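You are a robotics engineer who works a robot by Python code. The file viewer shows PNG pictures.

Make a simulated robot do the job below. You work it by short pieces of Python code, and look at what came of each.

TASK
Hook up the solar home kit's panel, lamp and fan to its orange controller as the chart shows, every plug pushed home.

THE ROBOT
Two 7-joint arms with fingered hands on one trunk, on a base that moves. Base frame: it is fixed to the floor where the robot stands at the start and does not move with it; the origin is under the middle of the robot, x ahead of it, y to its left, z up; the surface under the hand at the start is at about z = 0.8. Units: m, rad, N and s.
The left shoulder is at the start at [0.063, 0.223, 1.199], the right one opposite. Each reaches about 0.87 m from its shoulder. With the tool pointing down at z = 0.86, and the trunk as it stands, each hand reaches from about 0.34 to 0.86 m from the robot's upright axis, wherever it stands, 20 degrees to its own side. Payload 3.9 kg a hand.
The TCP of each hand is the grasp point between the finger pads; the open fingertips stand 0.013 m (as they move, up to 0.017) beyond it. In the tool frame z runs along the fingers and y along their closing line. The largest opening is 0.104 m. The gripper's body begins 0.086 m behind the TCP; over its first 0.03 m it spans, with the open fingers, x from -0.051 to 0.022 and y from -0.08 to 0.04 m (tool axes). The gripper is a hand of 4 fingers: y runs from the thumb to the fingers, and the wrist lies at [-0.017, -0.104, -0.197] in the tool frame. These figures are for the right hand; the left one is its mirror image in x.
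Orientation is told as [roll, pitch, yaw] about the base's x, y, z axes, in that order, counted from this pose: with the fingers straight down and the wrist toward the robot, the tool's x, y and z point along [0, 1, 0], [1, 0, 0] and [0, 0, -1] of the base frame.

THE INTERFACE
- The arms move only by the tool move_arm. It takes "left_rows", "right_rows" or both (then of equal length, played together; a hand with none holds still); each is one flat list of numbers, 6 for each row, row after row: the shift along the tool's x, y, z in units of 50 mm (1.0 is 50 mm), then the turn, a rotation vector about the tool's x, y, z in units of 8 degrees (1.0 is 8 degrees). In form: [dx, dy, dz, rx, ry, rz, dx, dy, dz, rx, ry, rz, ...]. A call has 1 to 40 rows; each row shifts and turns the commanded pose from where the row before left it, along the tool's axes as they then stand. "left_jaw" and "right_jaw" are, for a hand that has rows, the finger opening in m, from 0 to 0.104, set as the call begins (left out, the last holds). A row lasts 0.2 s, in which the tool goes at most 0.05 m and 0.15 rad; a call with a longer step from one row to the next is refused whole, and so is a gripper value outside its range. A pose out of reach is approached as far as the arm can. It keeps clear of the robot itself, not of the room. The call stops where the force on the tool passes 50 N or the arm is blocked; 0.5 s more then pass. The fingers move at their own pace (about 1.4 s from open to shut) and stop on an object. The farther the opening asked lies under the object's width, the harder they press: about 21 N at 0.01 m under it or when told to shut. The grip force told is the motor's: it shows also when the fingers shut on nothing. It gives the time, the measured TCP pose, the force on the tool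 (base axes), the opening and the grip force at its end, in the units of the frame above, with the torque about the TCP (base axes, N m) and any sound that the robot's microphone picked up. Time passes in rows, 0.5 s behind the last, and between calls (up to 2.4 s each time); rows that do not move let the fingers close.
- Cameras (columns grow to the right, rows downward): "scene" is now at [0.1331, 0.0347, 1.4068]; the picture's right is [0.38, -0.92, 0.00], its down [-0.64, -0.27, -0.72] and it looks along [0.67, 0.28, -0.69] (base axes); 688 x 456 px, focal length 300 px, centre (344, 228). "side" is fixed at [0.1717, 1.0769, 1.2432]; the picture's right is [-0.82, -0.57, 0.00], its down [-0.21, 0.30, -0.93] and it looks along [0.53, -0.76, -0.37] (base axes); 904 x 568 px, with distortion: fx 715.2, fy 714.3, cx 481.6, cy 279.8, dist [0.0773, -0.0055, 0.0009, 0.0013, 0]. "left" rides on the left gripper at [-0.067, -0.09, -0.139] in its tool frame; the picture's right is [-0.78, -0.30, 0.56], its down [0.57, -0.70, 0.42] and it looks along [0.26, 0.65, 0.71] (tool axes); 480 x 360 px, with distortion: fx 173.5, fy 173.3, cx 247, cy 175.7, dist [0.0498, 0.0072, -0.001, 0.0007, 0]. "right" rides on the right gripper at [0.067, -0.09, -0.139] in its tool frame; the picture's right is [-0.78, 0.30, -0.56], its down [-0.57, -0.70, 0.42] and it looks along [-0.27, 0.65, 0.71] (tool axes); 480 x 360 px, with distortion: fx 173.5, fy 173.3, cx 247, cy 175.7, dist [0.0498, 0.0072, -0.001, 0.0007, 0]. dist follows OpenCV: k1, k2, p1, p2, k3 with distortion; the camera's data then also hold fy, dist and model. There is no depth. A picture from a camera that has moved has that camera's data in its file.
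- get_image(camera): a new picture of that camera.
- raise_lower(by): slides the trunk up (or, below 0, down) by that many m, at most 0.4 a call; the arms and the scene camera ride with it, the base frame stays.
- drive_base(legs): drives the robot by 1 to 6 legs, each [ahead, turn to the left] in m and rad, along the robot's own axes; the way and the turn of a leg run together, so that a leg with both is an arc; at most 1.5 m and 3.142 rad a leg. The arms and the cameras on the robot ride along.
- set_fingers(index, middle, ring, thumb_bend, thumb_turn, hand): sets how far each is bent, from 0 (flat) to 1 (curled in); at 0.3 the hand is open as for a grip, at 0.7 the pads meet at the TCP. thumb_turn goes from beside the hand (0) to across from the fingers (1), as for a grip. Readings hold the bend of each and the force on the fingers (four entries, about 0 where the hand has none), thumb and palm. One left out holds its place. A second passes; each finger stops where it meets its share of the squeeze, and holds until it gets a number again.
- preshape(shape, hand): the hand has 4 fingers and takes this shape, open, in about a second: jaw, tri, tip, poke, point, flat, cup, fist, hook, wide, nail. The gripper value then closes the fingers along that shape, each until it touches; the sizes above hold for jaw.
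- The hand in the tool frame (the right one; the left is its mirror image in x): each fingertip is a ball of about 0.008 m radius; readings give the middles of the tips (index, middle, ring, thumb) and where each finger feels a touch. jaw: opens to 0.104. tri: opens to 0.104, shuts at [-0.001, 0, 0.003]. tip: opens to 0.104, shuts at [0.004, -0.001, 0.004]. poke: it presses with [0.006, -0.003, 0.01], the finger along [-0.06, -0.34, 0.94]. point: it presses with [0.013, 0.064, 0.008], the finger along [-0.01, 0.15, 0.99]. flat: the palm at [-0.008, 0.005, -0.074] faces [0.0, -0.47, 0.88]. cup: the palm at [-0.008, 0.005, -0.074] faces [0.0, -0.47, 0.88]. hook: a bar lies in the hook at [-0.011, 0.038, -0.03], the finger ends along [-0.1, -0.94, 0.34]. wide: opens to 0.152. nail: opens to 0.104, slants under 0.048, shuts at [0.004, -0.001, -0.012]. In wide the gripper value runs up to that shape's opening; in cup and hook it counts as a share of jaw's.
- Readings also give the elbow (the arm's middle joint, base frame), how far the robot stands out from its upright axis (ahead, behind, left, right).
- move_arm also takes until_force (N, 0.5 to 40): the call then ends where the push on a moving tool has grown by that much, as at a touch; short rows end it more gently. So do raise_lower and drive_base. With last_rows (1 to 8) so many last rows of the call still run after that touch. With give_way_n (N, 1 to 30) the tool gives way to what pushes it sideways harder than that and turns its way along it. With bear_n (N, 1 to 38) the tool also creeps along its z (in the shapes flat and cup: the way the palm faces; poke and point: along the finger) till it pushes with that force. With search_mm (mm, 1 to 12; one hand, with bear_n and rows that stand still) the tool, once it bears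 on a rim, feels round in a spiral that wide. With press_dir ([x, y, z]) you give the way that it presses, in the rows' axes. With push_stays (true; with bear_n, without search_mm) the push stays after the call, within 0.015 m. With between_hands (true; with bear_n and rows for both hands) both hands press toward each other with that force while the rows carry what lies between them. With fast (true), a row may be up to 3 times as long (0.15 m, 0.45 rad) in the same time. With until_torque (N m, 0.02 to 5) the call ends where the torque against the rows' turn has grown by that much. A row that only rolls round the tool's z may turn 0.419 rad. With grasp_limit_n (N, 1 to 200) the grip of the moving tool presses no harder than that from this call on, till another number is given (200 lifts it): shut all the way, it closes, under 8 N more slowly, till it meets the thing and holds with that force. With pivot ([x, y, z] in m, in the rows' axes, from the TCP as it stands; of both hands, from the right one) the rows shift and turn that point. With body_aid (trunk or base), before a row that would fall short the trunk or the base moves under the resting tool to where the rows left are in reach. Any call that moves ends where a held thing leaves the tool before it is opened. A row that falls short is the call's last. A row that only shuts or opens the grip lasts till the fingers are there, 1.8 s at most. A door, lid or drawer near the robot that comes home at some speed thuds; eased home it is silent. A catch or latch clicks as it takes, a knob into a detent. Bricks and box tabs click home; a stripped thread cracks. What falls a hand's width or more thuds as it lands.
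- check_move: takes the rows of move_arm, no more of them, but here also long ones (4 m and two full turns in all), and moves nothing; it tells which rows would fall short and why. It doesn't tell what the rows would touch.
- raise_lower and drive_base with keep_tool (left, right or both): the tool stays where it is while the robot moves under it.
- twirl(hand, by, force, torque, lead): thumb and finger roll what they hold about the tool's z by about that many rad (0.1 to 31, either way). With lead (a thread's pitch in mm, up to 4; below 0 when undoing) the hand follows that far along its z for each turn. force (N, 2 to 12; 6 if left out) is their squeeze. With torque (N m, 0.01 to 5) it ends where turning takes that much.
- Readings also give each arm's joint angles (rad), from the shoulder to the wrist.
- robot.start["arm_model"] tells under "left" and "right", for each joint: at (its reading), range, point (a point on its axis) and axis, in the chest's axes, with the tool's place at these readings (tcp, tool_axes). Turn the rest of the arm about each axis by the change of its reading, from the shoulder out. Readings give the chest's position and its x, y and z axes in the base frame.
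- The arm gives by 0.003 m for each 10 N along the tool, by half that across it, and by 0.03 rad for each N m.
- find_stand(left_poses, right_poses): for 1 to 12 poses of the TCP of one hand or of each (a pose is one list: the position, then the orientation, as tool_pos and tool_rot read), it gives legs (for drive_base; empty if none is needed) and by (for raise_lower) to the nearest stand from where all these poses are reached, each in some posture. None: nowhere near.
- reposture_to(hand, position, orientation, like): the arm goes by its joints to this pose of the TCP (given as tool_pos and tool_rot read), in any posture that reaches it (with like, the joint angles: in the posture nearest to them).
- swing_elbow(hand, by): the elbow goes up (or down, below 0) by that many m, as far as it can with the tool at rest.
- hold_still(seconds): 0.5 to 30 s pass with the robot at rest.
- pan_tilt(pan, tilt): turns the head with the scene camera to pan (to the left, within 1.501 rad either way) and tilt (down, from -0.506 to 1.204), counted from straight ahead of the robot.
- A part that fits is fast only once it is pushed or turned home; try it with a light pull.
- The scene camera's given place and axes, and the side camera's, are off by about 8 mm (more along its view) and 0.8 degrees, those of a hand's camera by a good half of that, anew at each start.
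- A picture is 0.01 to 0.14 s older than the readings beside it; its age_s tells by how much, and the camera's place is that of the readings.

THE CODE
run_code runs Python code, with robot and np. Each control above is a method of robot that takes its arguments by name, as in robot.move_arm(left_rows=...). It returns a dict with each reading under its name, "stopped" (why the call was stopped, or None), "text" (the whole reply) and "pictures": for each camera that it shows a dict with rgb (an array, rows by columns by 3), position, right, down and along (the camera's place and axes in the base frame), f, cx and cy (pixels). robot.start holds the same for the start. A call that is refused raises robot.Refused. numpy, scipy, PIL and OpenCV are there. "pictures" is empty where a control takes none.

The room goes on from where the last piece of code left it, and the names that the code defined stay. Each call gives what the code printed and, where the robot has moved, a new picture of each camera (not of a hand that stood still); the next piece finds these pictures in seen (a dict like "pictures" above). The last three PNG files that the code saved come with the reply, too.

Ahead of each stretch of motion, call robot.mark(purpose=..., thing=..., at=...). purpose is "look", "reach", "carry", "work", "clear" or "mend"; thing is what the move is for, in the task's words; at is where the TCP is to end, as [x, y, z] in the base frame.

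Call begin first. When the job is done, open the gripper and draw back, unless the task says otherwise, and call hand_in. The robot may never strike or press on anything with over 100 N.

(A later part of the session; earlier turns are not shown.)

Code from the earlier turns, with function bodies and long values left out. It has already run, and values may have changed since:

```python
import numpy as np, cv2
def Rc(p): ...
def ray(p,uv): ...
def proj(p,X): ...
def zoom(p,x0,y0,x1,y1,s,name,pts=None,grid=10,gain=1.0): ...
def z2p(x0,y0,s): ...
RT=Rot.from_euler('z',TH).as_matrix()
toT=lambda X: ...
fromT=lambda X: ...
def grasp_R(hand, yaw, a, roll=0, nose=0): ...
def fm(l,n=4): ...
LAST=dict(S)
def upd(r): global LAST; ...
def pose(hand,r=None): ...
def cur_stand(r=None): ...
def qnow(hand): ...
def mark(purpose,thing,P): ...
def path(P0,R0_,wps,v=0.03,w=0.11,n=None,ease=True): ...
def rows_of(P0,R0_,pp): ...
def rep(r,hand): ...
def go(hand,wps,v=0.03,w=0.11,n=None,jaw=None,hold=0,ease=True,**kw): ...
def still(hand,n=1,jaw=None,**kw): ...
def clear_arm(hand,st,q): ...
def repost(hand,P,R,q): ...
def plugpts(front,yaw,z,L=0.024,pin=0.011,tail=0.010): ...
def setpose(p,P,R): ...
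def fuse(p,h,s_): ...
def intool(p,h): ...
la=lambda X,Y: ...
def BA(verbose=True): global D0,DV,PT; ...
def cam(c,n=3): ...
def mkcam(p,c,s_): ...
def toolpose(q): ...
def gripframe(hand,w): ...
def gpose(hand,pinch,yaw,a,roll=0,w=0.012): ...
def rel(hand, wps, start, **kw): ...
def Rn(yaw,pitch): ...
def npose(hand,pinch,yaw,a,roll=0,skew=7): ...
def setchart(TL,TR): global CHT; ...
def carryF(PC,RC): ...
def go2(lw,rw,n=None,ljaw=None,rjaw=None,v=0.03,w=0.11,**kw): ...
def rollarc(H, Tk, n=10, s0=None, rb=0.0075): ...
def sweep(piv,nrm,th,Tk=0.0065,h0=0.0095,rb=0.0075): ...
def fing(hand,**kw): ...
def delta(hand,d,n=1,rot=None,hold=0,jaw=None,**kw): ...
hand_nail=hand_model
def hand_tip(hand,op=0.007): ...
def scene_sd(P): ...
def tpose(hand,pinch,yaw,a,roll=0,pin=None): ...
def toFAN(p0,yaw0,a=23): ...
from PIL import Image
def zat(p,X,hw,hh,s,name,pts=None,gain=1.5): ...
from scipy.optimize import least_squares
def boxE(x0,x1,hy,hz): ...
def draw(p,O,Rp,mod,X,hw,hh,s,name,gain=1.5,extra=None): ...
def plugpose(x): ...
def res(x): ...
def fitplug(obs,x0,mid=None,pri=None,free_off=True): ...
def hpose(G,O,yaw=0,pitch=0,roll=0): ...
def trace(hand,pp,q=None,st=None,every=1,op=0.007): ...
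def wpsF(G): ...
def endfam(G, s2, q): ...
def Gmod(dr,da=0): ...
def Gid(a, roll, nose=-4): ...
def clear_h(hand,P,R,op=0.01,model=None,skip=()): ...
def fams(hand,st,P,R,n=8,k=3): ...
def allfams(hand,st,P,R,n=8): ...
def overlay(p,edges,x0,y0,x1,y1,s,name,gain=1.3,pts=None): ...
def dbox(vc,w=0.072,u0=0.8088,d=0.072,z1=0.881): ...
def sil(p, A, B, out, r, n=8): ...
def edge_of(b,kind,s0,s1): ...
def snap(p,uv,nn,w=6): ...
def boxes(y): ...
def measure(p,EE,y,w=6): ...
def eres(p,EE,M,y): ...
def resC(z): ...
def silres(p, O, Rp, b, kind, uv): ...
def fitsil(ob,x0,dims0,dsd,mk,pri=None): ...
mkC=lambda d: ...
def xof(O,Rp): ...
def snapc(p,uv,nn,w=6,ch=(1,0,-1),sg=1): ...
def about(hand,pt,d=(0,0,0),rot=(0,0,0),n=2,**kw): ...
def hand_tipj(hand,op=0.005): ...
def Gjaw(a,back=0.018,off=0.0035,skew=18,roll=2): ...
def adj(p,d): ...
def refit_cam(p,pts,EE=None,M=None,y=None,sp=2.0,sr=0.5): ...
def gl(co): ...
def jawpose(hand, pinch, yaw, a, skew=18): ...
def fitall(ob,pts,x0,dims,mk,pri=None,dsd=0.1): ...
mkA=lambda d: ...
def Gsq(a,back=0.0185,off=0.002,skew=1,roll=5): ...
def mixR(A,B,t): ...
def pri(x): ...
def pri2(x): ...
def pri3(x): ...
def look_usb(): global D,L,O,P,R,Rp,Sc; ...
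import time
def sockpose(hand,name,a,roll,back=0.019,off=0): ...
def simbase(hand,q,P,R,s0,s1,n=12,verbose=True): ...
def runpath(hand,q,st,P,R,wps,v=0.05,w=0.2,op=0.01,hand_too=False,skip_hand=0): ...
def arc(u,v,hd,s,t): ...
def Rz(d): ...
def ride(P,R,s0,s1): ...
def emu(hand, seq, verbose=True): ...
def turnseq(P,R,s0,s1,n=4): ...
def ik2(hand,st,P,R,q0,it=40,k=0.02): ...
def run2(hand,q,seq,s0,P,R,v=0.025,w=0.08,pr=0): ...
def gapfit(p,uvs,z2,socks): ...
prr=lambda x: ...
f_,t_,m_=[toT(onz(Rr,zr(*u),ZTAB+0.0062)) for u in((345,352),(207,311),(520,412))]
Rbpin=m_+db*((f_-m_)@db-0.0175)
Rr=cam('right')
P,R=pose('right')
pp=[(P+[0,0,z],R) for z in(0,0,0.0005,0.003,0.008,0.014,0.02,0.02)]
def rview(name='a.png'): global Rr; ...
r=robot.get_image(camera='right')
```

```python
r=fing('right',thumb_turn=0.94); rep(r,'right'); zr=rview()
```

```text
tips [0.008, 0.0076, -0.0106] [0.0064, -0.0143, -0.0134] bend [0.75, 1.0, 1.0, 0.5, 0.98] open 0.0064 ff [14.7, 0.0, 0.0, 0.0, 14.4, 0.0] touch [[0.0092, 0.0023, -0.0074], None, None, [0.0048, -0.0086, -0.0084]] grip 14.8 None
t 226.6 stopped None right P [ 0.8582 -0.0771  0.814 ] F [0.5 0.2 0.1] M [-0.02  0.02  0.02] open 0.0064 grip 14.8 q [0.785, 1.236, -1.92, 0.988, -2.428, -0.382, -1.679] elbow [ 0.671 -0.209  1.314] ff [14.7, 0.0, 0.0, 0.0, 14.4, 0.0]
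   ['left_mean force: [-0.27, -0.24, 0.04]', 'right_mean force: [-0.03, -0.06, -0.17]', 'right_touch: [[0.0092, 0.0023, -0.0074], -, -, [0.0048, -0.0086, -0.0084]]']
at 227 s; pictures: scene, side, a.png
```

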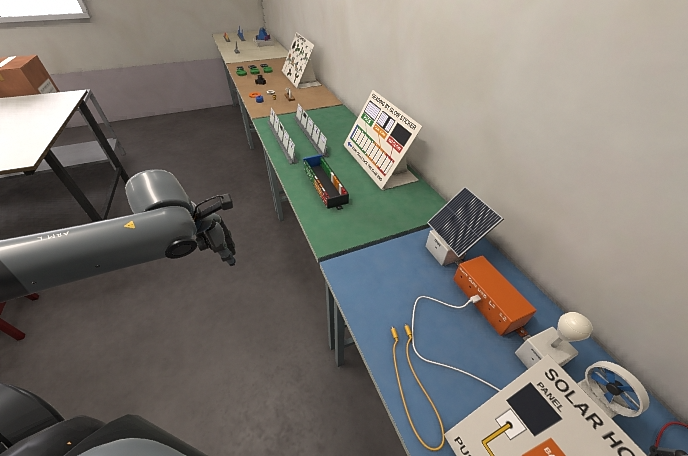

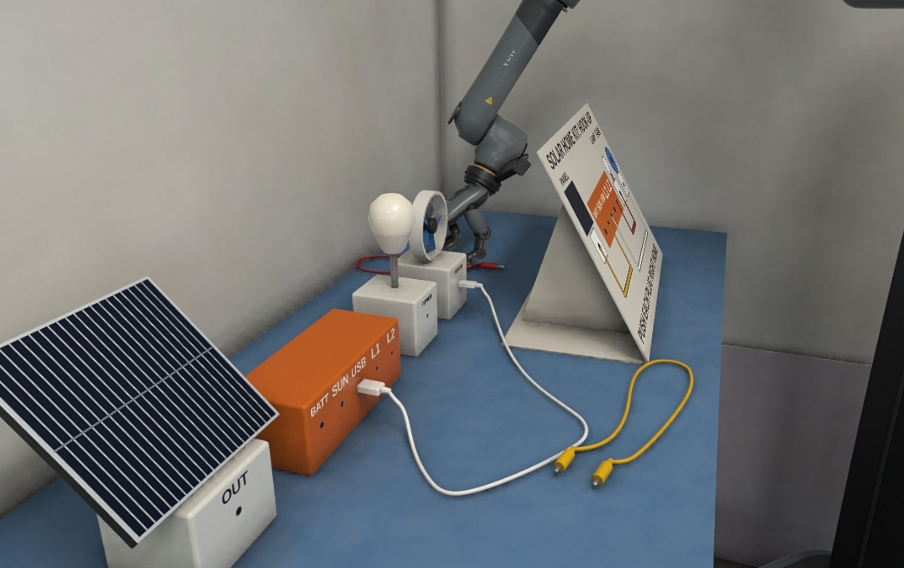

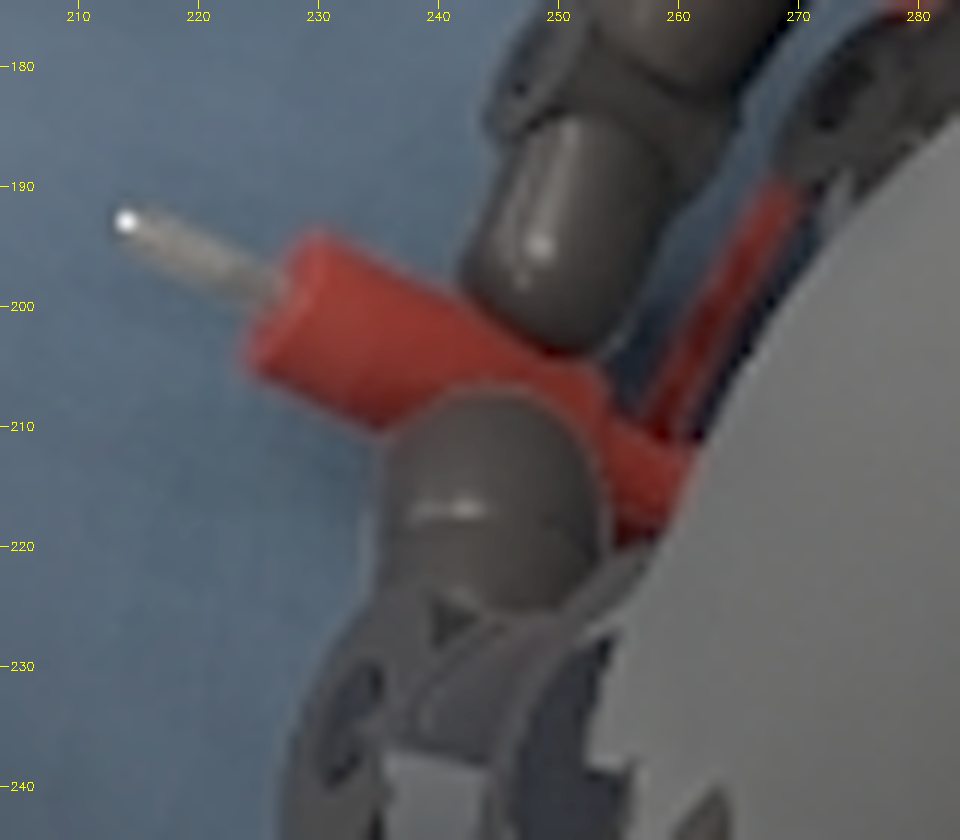

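```python
P,R=pose('right')
mark('carry','red lead\'s plug',P+[0,0,0.04])
r=go('right',[(P+[0,0,0.04],R)],n=8,hold=2); print(r['right_fingertips']); zr=rview()
```

```text
t 228.8 stopped None right P [ 0.8568 -0.0763  0.8532] F [-0.4  0.2  0.1] M [0.02 0.   0.06] open 0.0065 grip 14.6 q [0.894, 1.367, -1.974, 1.162, -2.456, -0.335, -1.662] elbow [ 0.672 -0.225  1.352] ff [14.8, 0.0, 0.0, 0.0, 14.4, 0.0]
   ['left_mean force: [0.14, 0.16, -0.24]', 'right_mean force: [0.12, -0.25, -0.32]', 'right_touch: [[0.0098, 0.0025, -0.0071], -, -, [0.0055, -0.0097, -0.0077]]', "right joints allow a turn about the tool's z of: [2.618, -0.873]"]
[[0.008, 0.0076, -0.0106], [-0.0112, -0.0022, -0.0581], [-0.0297, -0.0052, -0.0654], [0.0064, -0.0143, -0.0134]]
at 229 s; pictures: scene, right, side, a.png
```

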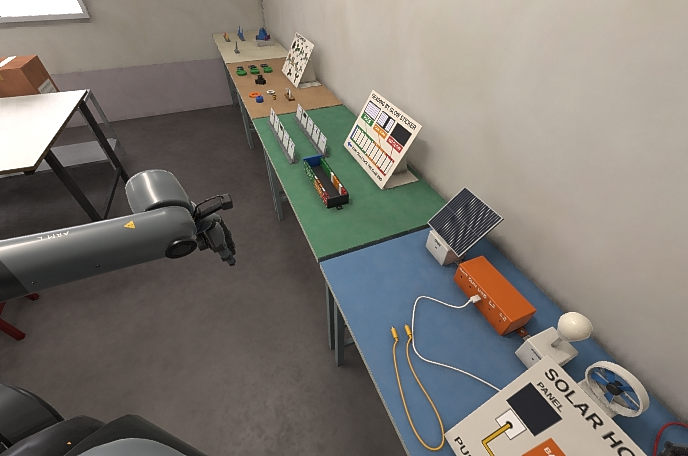

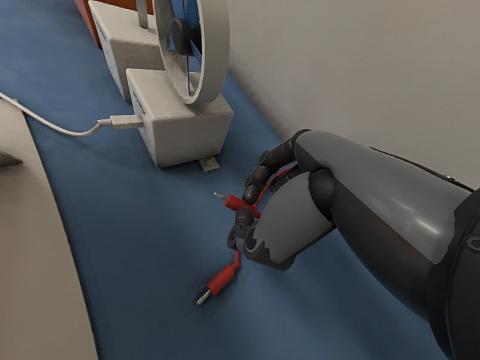

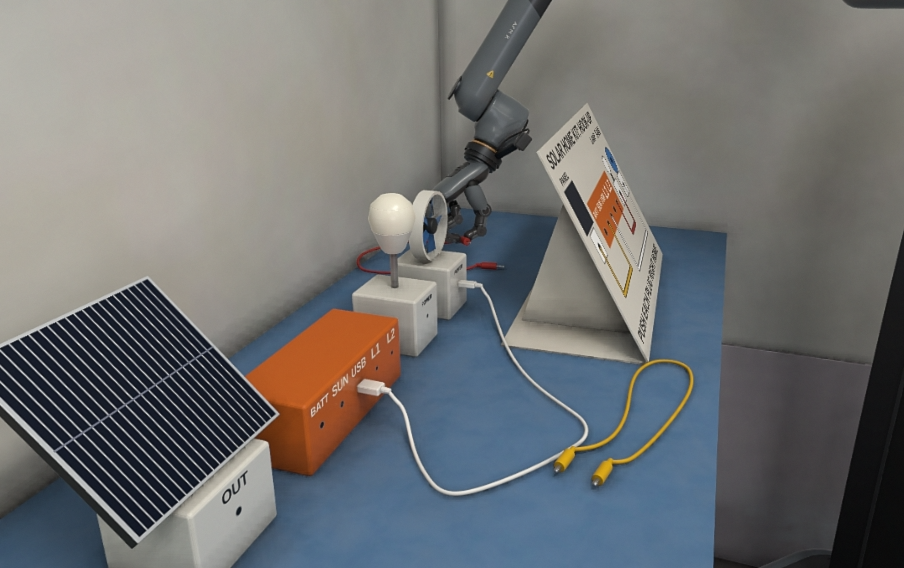

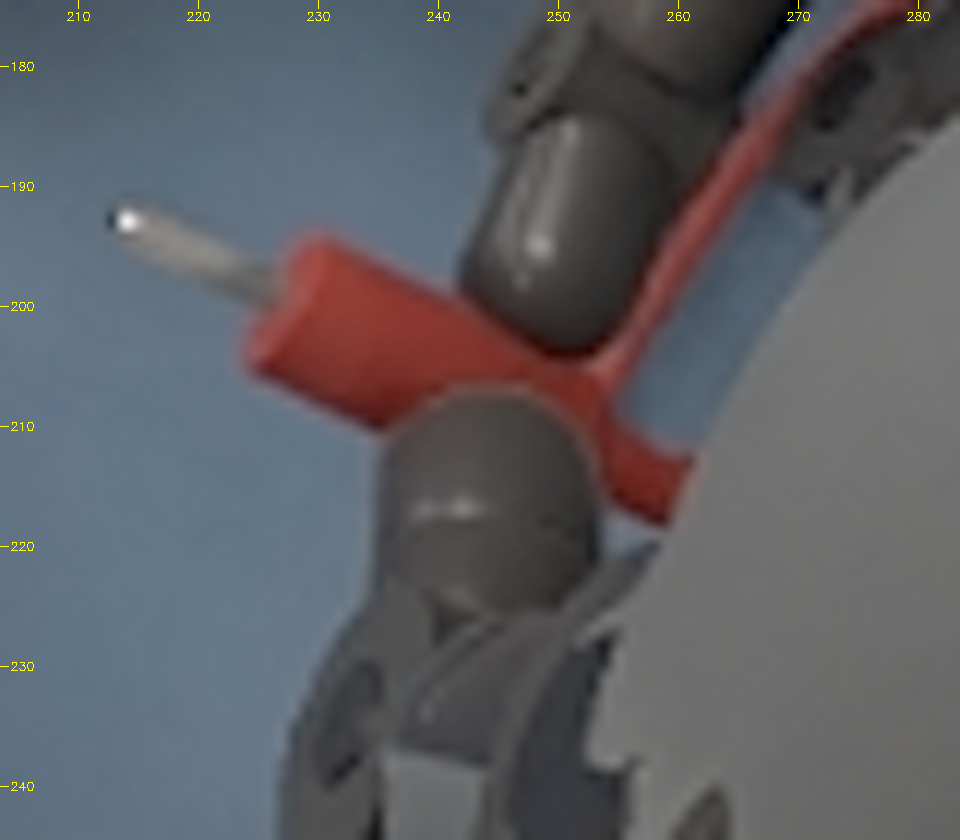

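```python
P,R=pose('right'); c=cur_stand(); s2=(c[0][0],c[0][1],np.degrees(np.arctan2(c[1][1,0],c[1][0,0])),c[0][2])
for top,Rt_ in(([0.82,-0.04,1.27],grasp_R('right',95,14,-15)),([0.83,-0.04,1.27],grasp_R('right',100,20,-10)),([0.82,-0.03,1.27],grasp_R('right',110,15,-20))):
    W=[(P+[0.005,0.003,0.07],R),(np.array([0.865,-0.06,1.08]),grasp_R('right',112,14,-8)),(np.array(top),Rt_)]
    run2('right',qnow('right'),[(s2,*w) for w in W],s2,P,R,pr=1)
    pp=path(P,R,W,0.02,0.08); print(len(pp),robot.check_move(right_rows=rows_of(P,R,pp))['text'].split('\n')[0])
```

```text
0 [ 1.2   1.53 -2.19  1.39 -2.59 -0.27 -1.51] (0.0842, 'hous/chart') [ 0.67 -0.24  1.42] min so far (0.0724, 'hous/chart', 0) 0.27 0.13
FAIL seg 1 0.57 [ 1.76  2.15 -1.61  2.05 -2.72 -0.01 -1.43]
24 right hand would fall short: row 10, 11, 12, 13, 14, 15, 16, 17, 18, 19, 20, 21, 22, 23, 24 (row 10: joint 3, 5 at its end (1 is at the shoulder); short by 0.018 m and 0.035 rad; another posture of the arm reaches the last pose; with body_aid the robot looks for a place from which the rows are in reach)
0 [ 1.2   1.53 -2.19  1.39 -2.59 -0.27 -1.51] (0.0842, 'hous/chart') [ 0.67 -0.24  1.42] min so far (0.0724, 'hous/chart', 0) 0.27 0.13
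FAIL seg 1 0.57 [ 1.76  2.15 -1.61  2.05 -2.72 -0.01 -1.43]
24 right hand would fall short: row 10, 11, 12, 13, 14, 15, 16, 17, 18, 19, 20, 21, 22, 23, 24 (row 10: joint 3, 5 at its end (1 is at the shoulder); short by 0.017 m and 0.035 rad; another posture of the arm reaches the last pose; with body_aid the robot looks for a place from which the rows are in reach)
0 [ 1.2   1.53 -2.19  1.39 -2.59 -0.27 -1.51] (0.0842, 'hous/chart') [ 0.67 -0.24  1.42] min so far (0.0724, 'hous/chart', 0) 0.27 0.13
FAIL seg 1 0.57 [ 1.76  2.15 -1.61  2.05 -2.72 -0.01 -1.43]
24 right hand would fall short: row 10, 11, 12, 13, 14, 15, 16, 17, 18, 19, 20, 21, 22, 23, 24 (row 10: joint 3, 5 at its end (1 is at the shoulder); short by 0.018 m and 0.035 rad; another posture of the arm reaches the last pose; with body_aid the robot looks for a place from which the rows are in reach)
at 229 s; pictures: scene, side
```

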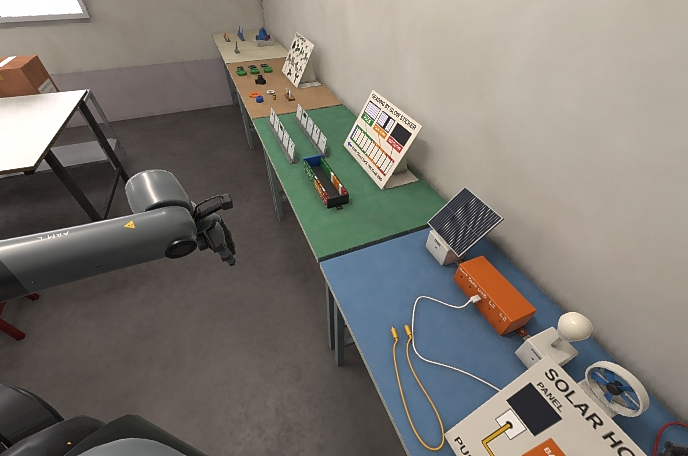

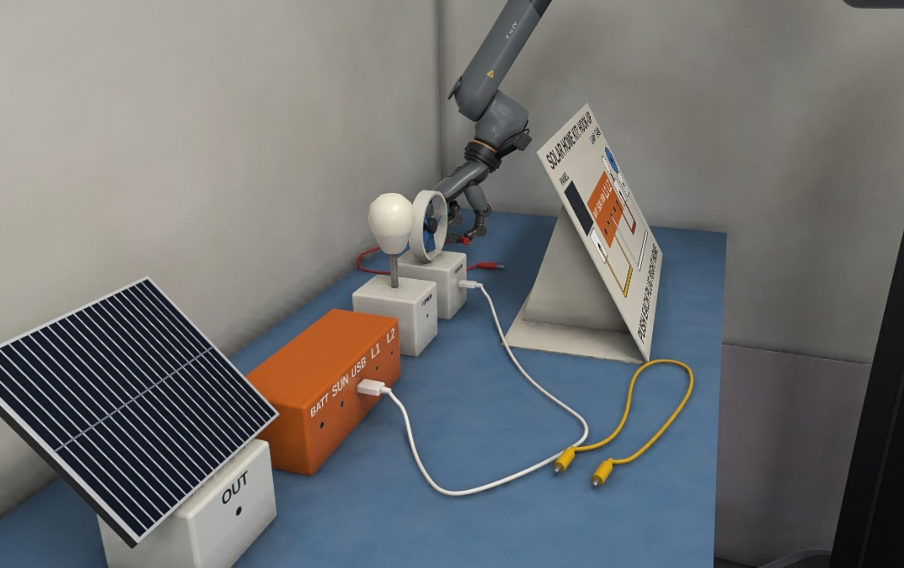

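```python
res_=[]; t0=time.time(); q0=qnow('right')
for y1,a1,r1 in((127,14,0),(115,8,0),(110,5,-5),(105,14,0),(115,5,-10),(100,5,0),(120,0,0)):
  for y2,a2,r2 in((100,5,-10),(90,10,-10),(90,14,0),(100,0,-15)):
    W=[(np.array([0.858,-0.075,0.95]),grasp_R('right',y1,a1,r1)),(np.array([0.855,-0.06,1.09]),grasp_R('right',y2,a2,r2)),(np.array([0.82,-0.04,1.27]),grasp_R('right',92,10,-15))]
    o=run2('right',q0,[(s2,*w) for w in W],s2,P,R,v=0.02,w=0.06)
    if o[0] is not None:
        pp=path(P,R,W,0.02,0.08); t=robot.check_move(right_rows=rows_of(P,R,pp))['text'].split('\n')[0]
        print((y1,a1,r1),(y2,a2,r2),np.round(o[0],2),round(o[1],2),o[2],round(o[3],2),t[:40])
print(time.time()-t0)
```

```text
(127, 14, 0) (100, 5, -10) [ 1.79  2.44 -1.74  2.31 -2.09  0.99 -1.94] 0.01 (0.0225, 'elbow/wall', 2) 0.28 every row is in reach
(127, 14, 0) (90, 10, -10) [ 1.74  2.43 -1.7   2.31 -2.07  0.97 -1.92] 0.14 (0.0224, 'elbow/wall', 2) 0.12 every row is in reach
(127, 14, 0) (100, 0, -15) [ 1.68  2.42 -1.65  2.31 -2.06  0.95 -1.9 ] 0.14 (0.0226, 'elbow/wall', 2) 0.12 every row is in reach
(115, 8, 0) (100, 5, -10) [ 1.28  2.42 -1.33  2.31 -1.99  0.82 -1.8 ] 0.15 (0.0295, 'elbow/wall', 2) 0.11 every row is in reach
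(115, 8, 0) (90, 10, -10) [ 1.19  2.43 -1.26  2.31 -1.97  0.79 -1.78] 0.14 (0.0325, 'elbow/wall', 2) 0.17 every row is in reach
(115, 8, 0) (90, 14, 0) [ 1.49  2.41 -1.5   2.31 -2.03  0.89 -1.86] 0.15 (0.0245, 'elbow/wall', 2) 0.11 every row is in reach
(115, 8, 0) (100, 0, -15) [ 1.16  2.43 -1.23  2.3  -1.96  0.78 -1.77] 0.14 (0.0339, 'elbow/wall', 2) 0.21 every row is in reach
(110, 5, -5) (100, 5, -10) [ 0.66  2.56 -0.86  2.28 -1.87  0.56 -1.62] 0.01 (0.0388, 'hous/chart', 0) 0.52 every row is in reach
(110, 5, -5) (90, 10, -10) [ 0.66  2.56 -0.86  2.28 -1.87  0.56 -1.62] 0.01 (0.0388, 'hous/chart', 0) 0.52 every row is in reach
(110, 5, -5) (90, 14, 0) [ 0.66  2.55 -0.86  2.28 -1.87  0.57 -1.62] 0.01 (0.0388, 'hous/chart', 0) 0.52 every row is in reach
(110, 5, -5) (100, 0, -15) [ 0.66  2.56 -0.86  2.28 -1.87  0.56 -1.62] 0.01 (0.0388, 'hous/chart', 0) 0.52 every row is in reach
(105, 14, 0) (100, 5, -10) [ 0.67  2.55 -0.87  2.28 -1.87  0.57 -1.62] 0.01 (0.0489, 'hous/chart', 0) 0.28 every row is in reach
(105, 14, 0) (90, 10, -10) [ 0.66  2.55 -0.86  2.28 -1.87  0.57 -1.62] 0.01 (0.0489, 'hous/chart', 0) 0.28 every row is in reach
(105, 14, 0) (90, 14, 0) [ 0.76  2.52 -0.93  2.29 -1.89  0.62 -1.66] 0.05 (0.0489, 'hous/chart', 0) 0.28 every row is in reach
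(105, 14, 0) (100, 0, -15) [ 0.66  2.56 -0.86  2.28 -1.87  0.56 -1.62] 0.01 (0.0489, 'hous/chart', 0) 0.28 every row is in reach
(100, 5, 0) (100, 5, -10) [ 0.82  2.5  -0.97  2.29 -1.9   0.64 -1.68] 0.07 (0.0436, 'hous/chart', 0) 0.22 every row is in reach
(100, 5, 0) (90, 10, -10) [ 0.79  2.5  -0.95  2.29 -1.9   0.63 -1.67] 0.06 (0.0436, 'hous/chart', 0) 0.22 every row is in reach
(100, 5, 0) (90, 14, 0) [ 0.86  2.49 -1.    2.29 -1.91  0.66 -1.69] 0.08 (0.0436, 'hous/chart', 0) 0.22 every row is in reach
(100, 5, 0) (100, 0, -15) [ 0.8   2.5  -0.96  2.29 -1.9   0.64 -1.67] 0.06 (0.0436, 'hous/chart', 0) 0.22 every row is in reach
(120, 0, 0) (100, 5, -10) [ 1.33  2.42 -1.37  2.31 -2.    0.84 -1.82] 0.15 (0.0281, 'elbow/wall', 2) 0.13 every row is in reach
(120, 0, 0) (90, 10, -10) [ 1.28  2.42 -1.33  2.31 -1.99  0.82 -1.8 ] 0.15 (0.0294, 'elbow/wall', 2) 0.13 every row is in reach
(120, 0, 0) (90, 14, 0) [ 1.42  2.41 -1.45  2.31 -2.01  0.87 -1.84] 0.15 (0.0259, 'elbow/wall', 2) 0.13 every row is in reach
(120, 0, 0) (100, 0, -15) [ 1.26  2.42 -1.31  2.31 -1.98  0.81 -1.8 ] 0.15 (0.0302, 'elbow/wall', 2) 0.13 every row is in reach
11.186593532562256
at 229 s; pictures: scene, side
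```

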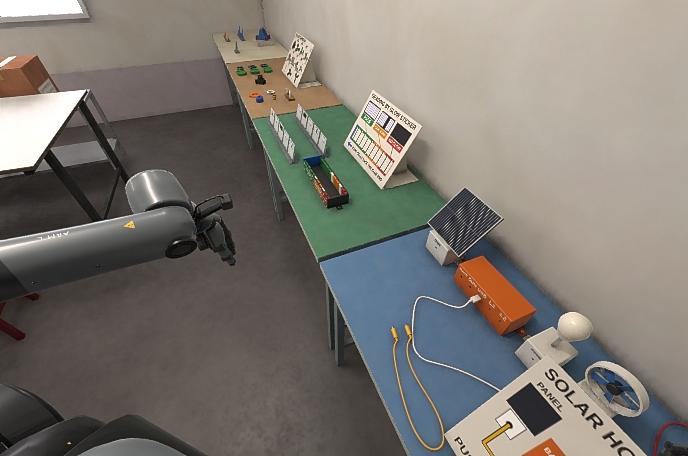

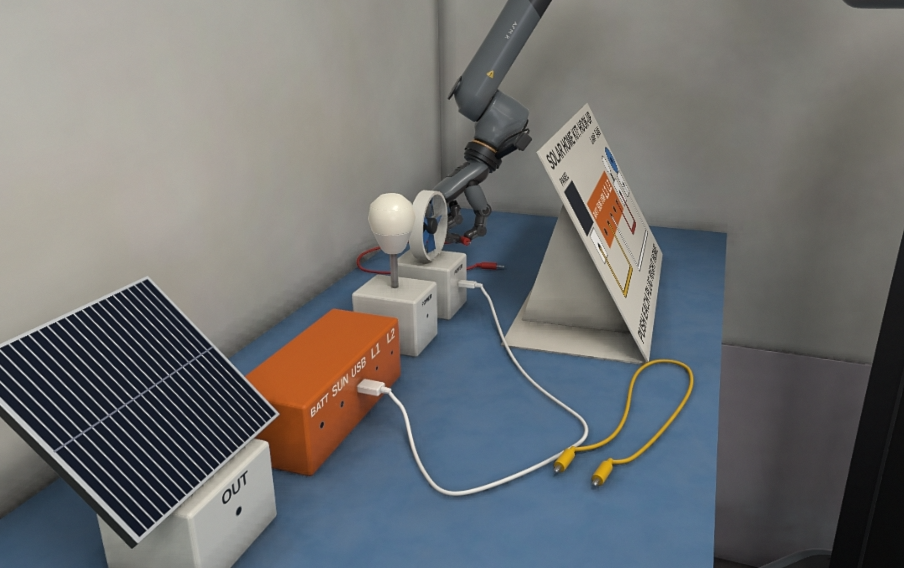

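```python
W=[(np.array([0.858,-0.075,0.95]),grasp_R('right',115,8,0)),(np.array([0.855,-0.06,1.09]),grasp_R('right',100,5,-10)),(np.array([0.82,-0.04,1.27]),grasp_R('right',92,10,-15))]
print([fm(clear_h('right',*w,0.008,hand_nail),2) for w in path(P,R,W[:2],0.03,0.1)])
mark('carry','red lead\'s plug',W[2][0])
r=go('right',W[:2],v=0.018,w=0.07); print(clear_arm('right',cur_stand(),qnow('right'))); zr=rview()
```

```text
['cam/chart 55 index/fan 59', 'cam/chart 46 index/fan 56', 'cam/chart 45 index/fan 58', 'cam/chart 55 index/fan 63', 'cam/chart 68 index/fan 71', 'cam/chart 83 index/fan 84', 'cam/chart 100 index/fan 101', 'wrist/chart 97 cam/chart 102', 'wrist/chart 94 cam/chart 104', 'wrist/chart 94 cam/chart 106']
t 232.5 stopped None right P [ 0.8546 -0.0613  1.0913] F [-0.7  1.1 -0.6] M [ 0.01 -0.03  0.06] open 0.0065 grip 14.4 q [1.21, 2.073, -1.728, 2.077, -2.475, 0.571, -1.553] elbow [ 0.579 -0.336  1.485] ff [14.6, 0.1, 0.0, 0.0, 14.4, 0.0]
   ['right_touch: [[0.0099, 0.0018, -0.0069], -, -, [0.0056, -0.0095, -0.0081]]', "right joints allow a turn about the tool's z of: [5.236, -0.349]"]
(0.0594, 'elbow/wall')
at 233 s; pictures: scene, right, side, a.png
```

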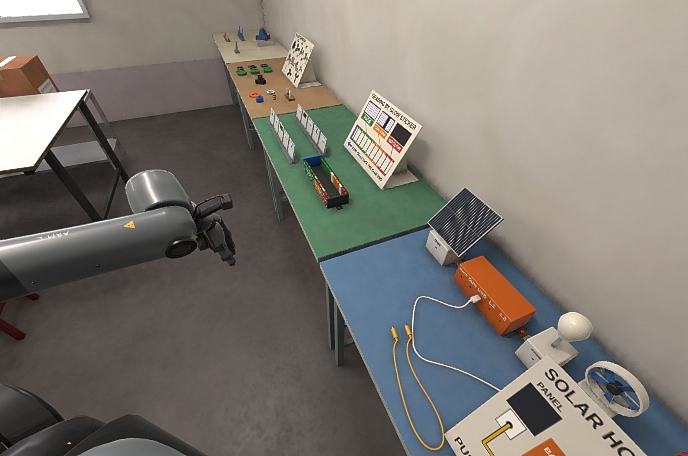

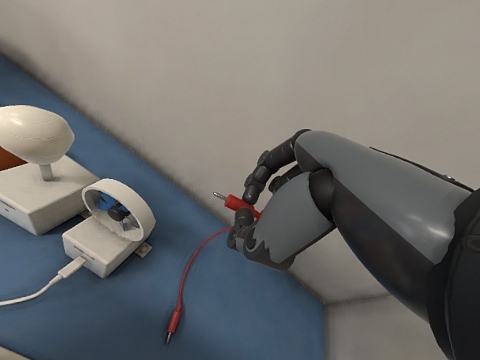

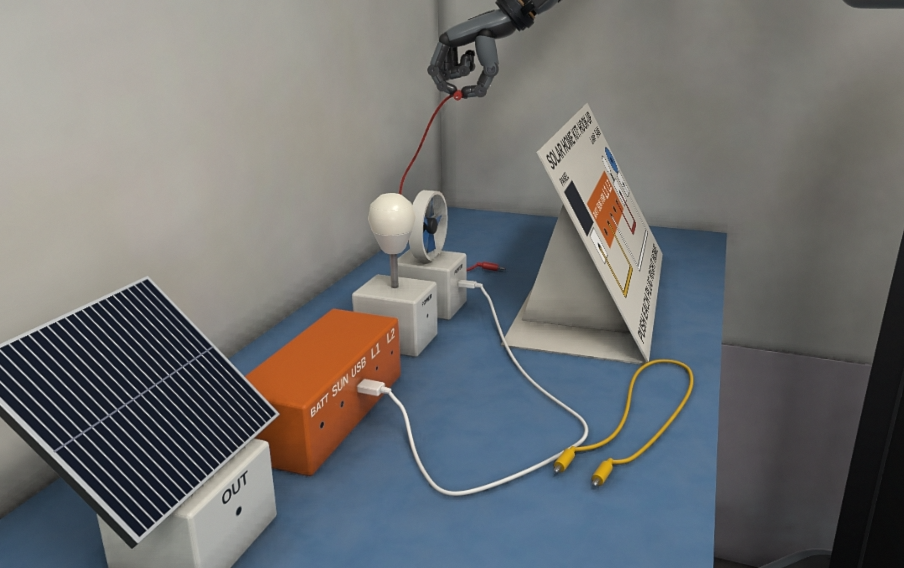

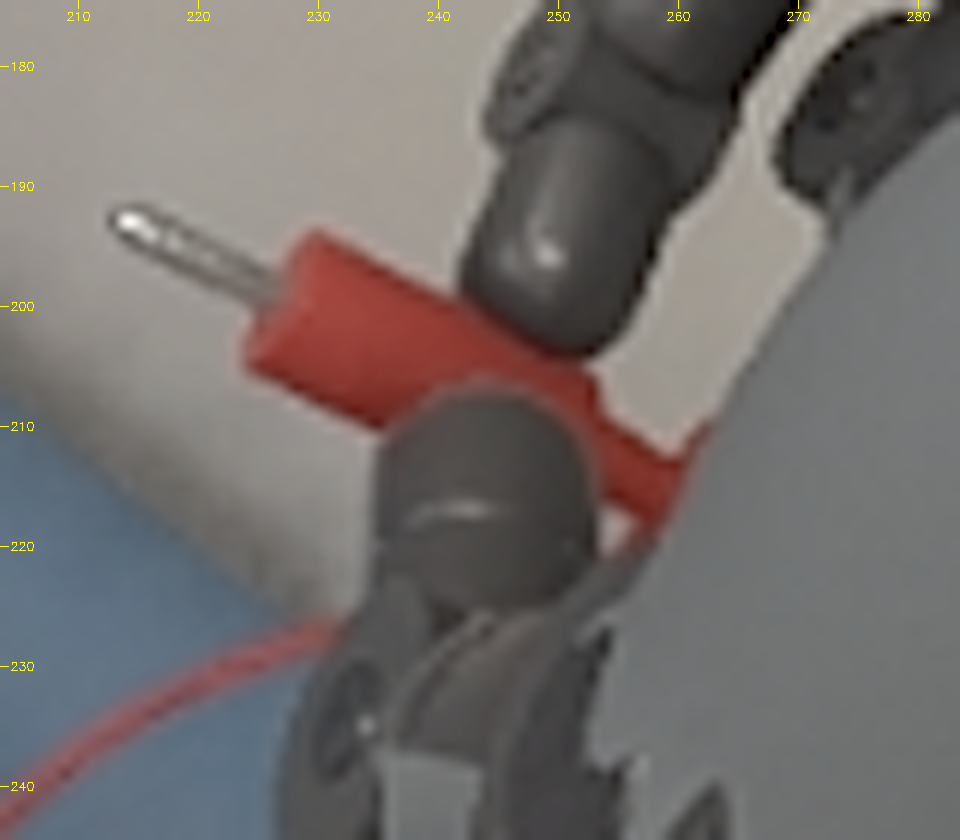

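```python
D=cam('side'); P,R=pose('right'); CAL=[(Rr,D,P,R)]
zd=zat(D,P,40,30,12,'b.png')
r=go('right',W[2:],v=0.02,w=0.07); print(clear_arm('right',cur_stand(),qnow('right')))
r=upd(robot.raise_lower(by=0.1)); rep(r,'right'); print(r['trunk travel left (down, up)']); zr=rview()
```

```text
b.png z2p (416, 68, 12)
t 235.2 stopped None right P [ 0.821  -0.0373  1.2701] F [-0.1  0.  -0.2] M [ 0.01 -0.    0.01] open 0.0065 grip 14.2 q [1.344, 2.409, -1.384, 2.3, -1.991, 0.843, -1.827] elbow [ 0.491 -0.376  1.507] ff [14.4, 0.0, 0.1, 0.0, 14.4, 0.1]
   ['right_touch: [[0.01, 0.002, -0.0069], -, -, [0.0063, -0.0093, -0.0077]]', "right joints allow a turn about the tool's z of: [5.585, -0.349]"]
(0.0295, 'elbow/wall')
t 237.2 stopped None right P [ 0.8208 -0.0388  1.369 ] F [ 1.   0.1 -0.6] M [-0.    0.02  0.  ] open 0.0065 grip 14.2 q [1.361, 2.407, -1.396, 2.297, -1.991, 0.848, -1.836] elbow [ 0.49  -0.375  1.603] ff [14.3, 0.1, 0.1, 0.0, 14.5, 0.0]
   ['right_touch: [[0.0101, 0.0023, -0.0077], -, -, [0.0066, -0.0094, -0.0068]]']
[-0.935, 0.005]
at 239 s; pictures: scene, right, left, side, b.png, a.png
```

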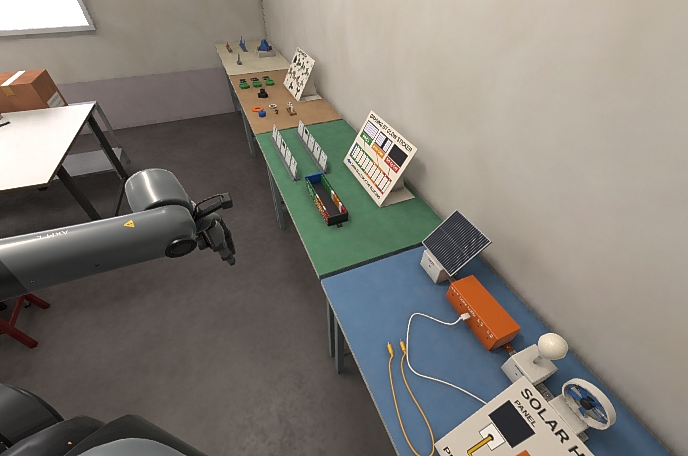

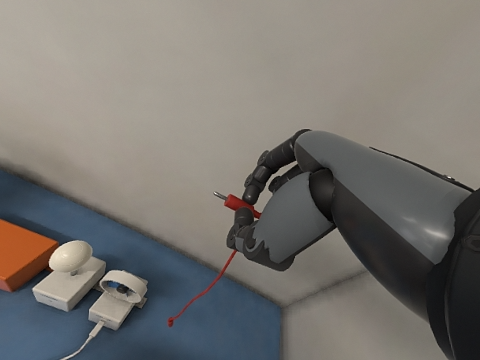

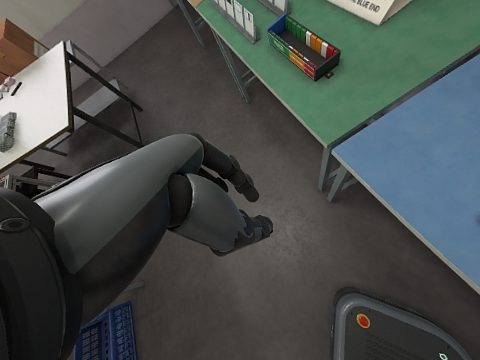

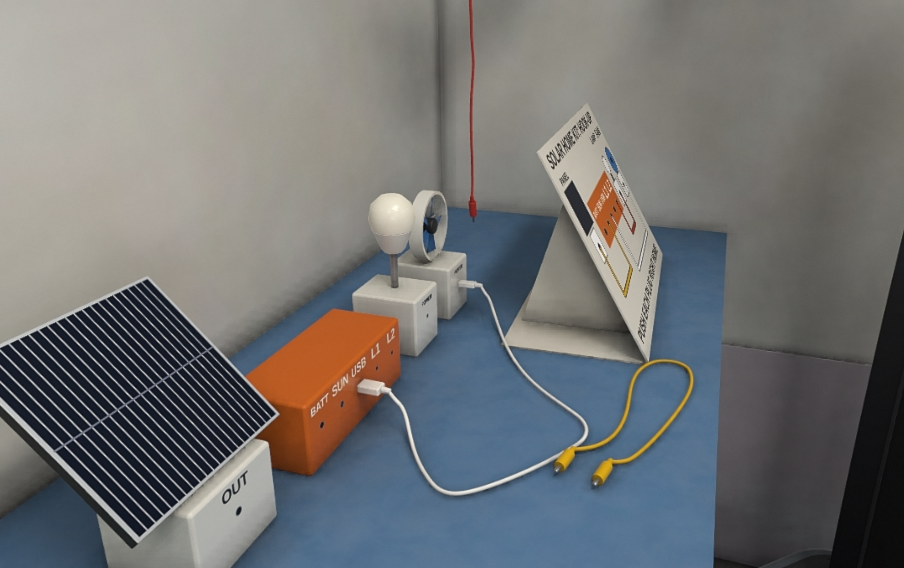

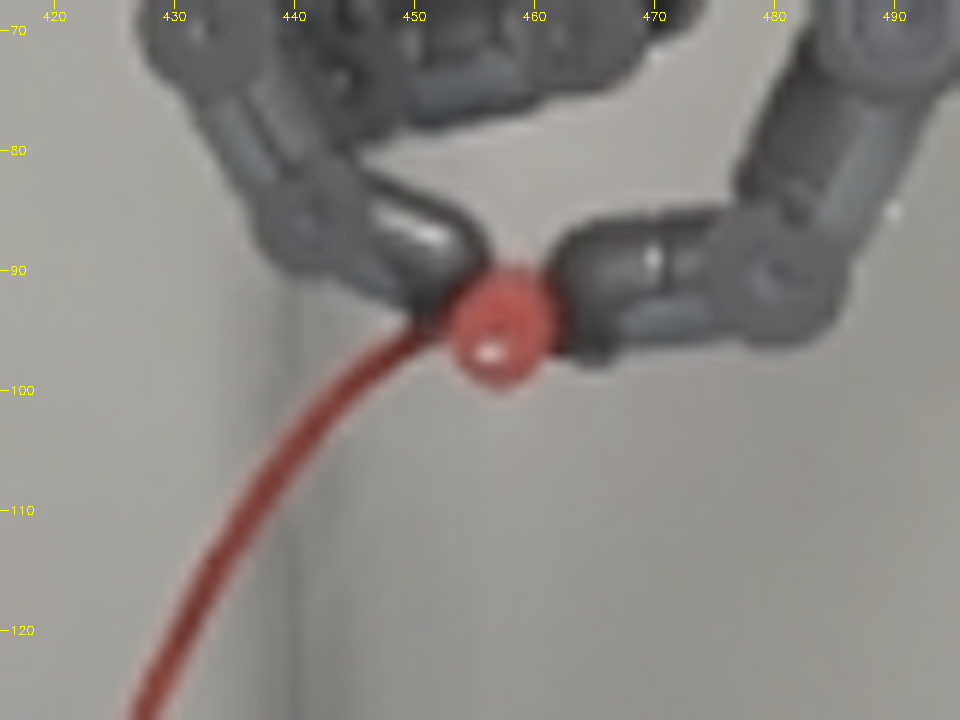

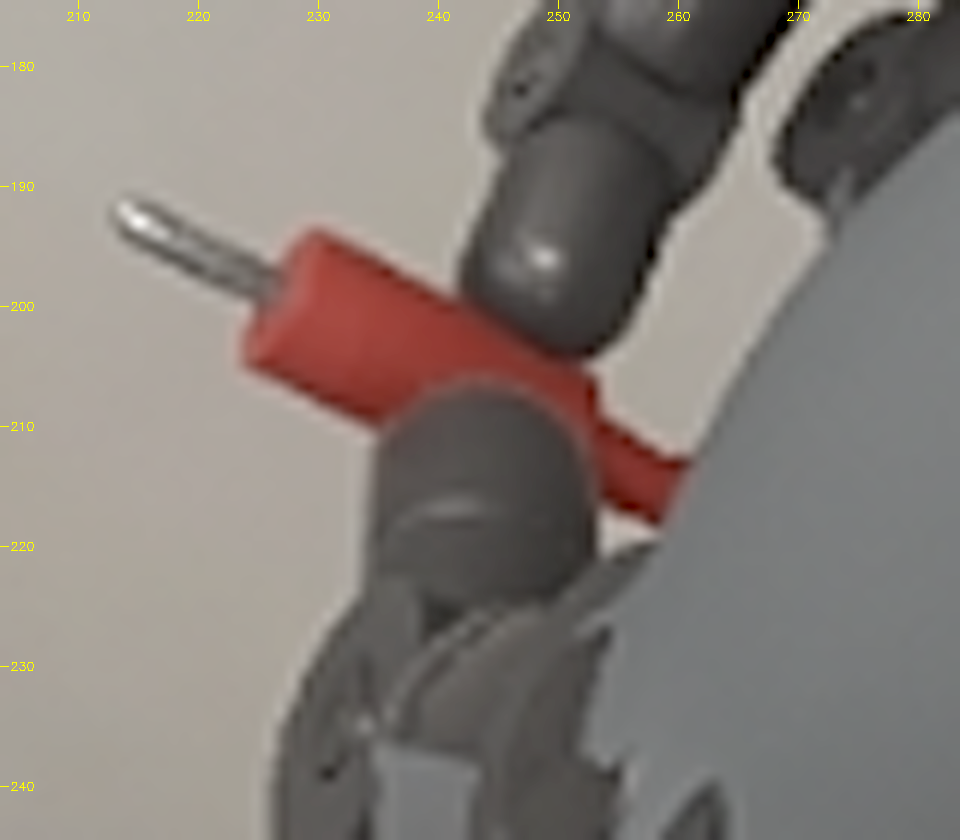

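```python
def dirv(yaw,pitch): y,p_=np.radians([yaw,pitch]); return np.array([np.cos(y)*np.cos(p_),np.sin(y)*np.cos(p_),np.sin(p_)])
def cylres(p,F,d,o):
    # o=(kind,uv,params) in the table frame; F front centre, d axis
    k,uv=o[0],np.array(o[1]); c,v=ray(p,uv); c=toT(c); v=RT.T@v
    if k=='pt': return list(proj(p,fromT(F+d*o[2]))-uv)
    dist=np.linalg.norm(F-c); f=p['f']
    if k=='sil':
        n=np.cross(v,d); n/=np.linalg.norm(n); return [(abs((c-F)@n)-o[2])/dist*f]
    if k=='rim':
        th=np.linspace(0,2*np.pi,181); e1=np.cross(d,[0.3,0.2,0.9]); e1/=np.linalg.norm(e1); e2=np.cross(d,e1)
        C=proj(p,fromT(F+d*o[2]+o[3]*(np.outer(np.cos(th),e1)+np.outer(np.sin(th),e2)))).astype(np.float32)
        return [cv2.pointPolygonTest(C.reshape(-1,1,2),(float(uv[0]),float(uv[1])),True)]
def fitcyl(obs,F0,d0,pri=None):
    x0=np.r_[F0*1000,np.degrees(np.arctan2(d0[1],d0[0])),np.degrees(np.arcsin(d0[2]))]
    def res(x):
        F=x[:3]/1000; d=dirv(*x[3:5]); o=[]
        for p,ob_,w in obs: o+=[w*e for e in cylres(p,F,d,ob_)]
        if pri: o+=list(pri(F,d))
        return np.array(o)
    f=least_squares(res,x0,diff_step=None,x_scale=1.0,jac='3-point',method='trf',**{}) if False else least_squares(res,x0,jac=lambda x:np.array([(res(x+e*0.1)-res(x-e*0.1))/0.2 for e in np.eye(5)]).T)
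    C=np.linalg.inv(f.jac.T@f.jac+1e-9*np.eye(5))*0.09; print('fit',np.round(f.x,1),'sd',np.round(np.sqrt(np.diag(C)),1),'\nres',np.round(f.fun,1)); return f.x[:3]/1000,dirv(*f.x[3:5])
def drawcyl(p,F,d,X,hw,hh,s,name,pinl=0.0135,extra=None,gain=1.5,rb=0.0062):
    uv=proj(p,fromT(np.array(X,float))); x0=max(0,int(uv[0])-hw); y0=max(0,int(uv[1])-hh); im=zoom(p,x0,y0,x0+2*hw,y0+2*hh,s,None,gain=gain)
    th=np.linspace(0,2*np.pi,41); e1=np.cross(d,[0.3,0.2,0.9]); e1/=np.linalg.norm(e1); e2=np.cross(d,e1)
    for a,r_,col in((0,rb,(0,255,0)),(-0.026,rb,(0,255,0)),(pinl-0.002,0.002,(255,255,0))):
        C=(proj(p,fromT(F+d*a+r_*(np.outer(np.cos(th),e1)+np.outer(np.sin(th),e2))))-[x0,y0]+0.5)*s; cv2.polylines(im,[C.astype(np.int32)],True,col,1,cv2.LINE_AA)
    e=(proj(p,fromT(np.array([F-0.036*d,F+pinl*d])))-[x0,y0]+0.5)*s; cv2.line(im,tuple(e[0].astype(int).tolist()),tuple(e[1].astype(int).tolist()),(255,255,0),1,cv2.LINE_AA)
    if extra is not None:
        for e in (np.atleast_2d(proj(p,fromT(np.array(extra))))-[x0,y0]+0.5)*s: cv2.circle(im,(int(e[0]),int(e[1])),3,(0,255,255),-1)
    Image.fromarray(im).save(name); print(name,'z2p',(x0,y0,s)); return z2p(x0,y0,s)
Rc0,Dc0,Pc0,Rr0=CAL[0]; zr=z2p(204,175,12); zd=z2p(416,68,12)
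def redobs(p,zr=z2p(204,175,12)): return [(p,('sil',zr(*u),0.0062),1) for u in[(335,236),(440,287),(262,378),(365,425),(590,367)]]+[(p,('pt',zr(110,216),0.0135),1),(p,('pt',zr(278,297),0),0.7),(p,('rim',zr(604,405),-0.026,0.0062),0.3)]
obs=redobs(Rc0)+[(Dc0,('pt',zd(503,330),0),0.5),(Dc0,('pt',zd(490,354),0.0125),0.3)]
cm=Pc0+Rr0@np.array([0.0078,-0.0038,-0.0065])
F,d=fitcyl(obs,cm+Rr0@[0.018,0,0.004],Rr0@np.array([0.97,0,0.24]),lambda F,d:np.cross(cm-F,d)*1000/1.5*0.3)
GR=(Rr0.T@(F-Pc0),Rr0.T@d); print(GR,'pinch behind front',(F-cm)@d)
drawcyl(Rc0,F,d,F-0.005*d,32,24,14,'a.png'); _=drawcyl(Dc0,F,d,F,20,16,20,'b.png')
```

```text
fit [ 843.8  -37.6 1098.1  105.3    0.1] sd [0.5 0.2 0.5 2.3 2.6] 
res [-0.3 -0.1 -0.3 -0.5 -0.3  0.3 -0.2 -0.2 -0.2  0.   0.4  0.6  0.4  0.1  0.1  0.  -0. ]
(array([ 0.0258, -0.0051, -0.0056]), array([ 0.9936, -0.0874,  0.072 ])) pinch behind front 0.018106074229356915
a.png z2p (199, 177, 14)
b.png z2p (438, 80, 20)
at 239 s; pictures: a.png, b.png
```

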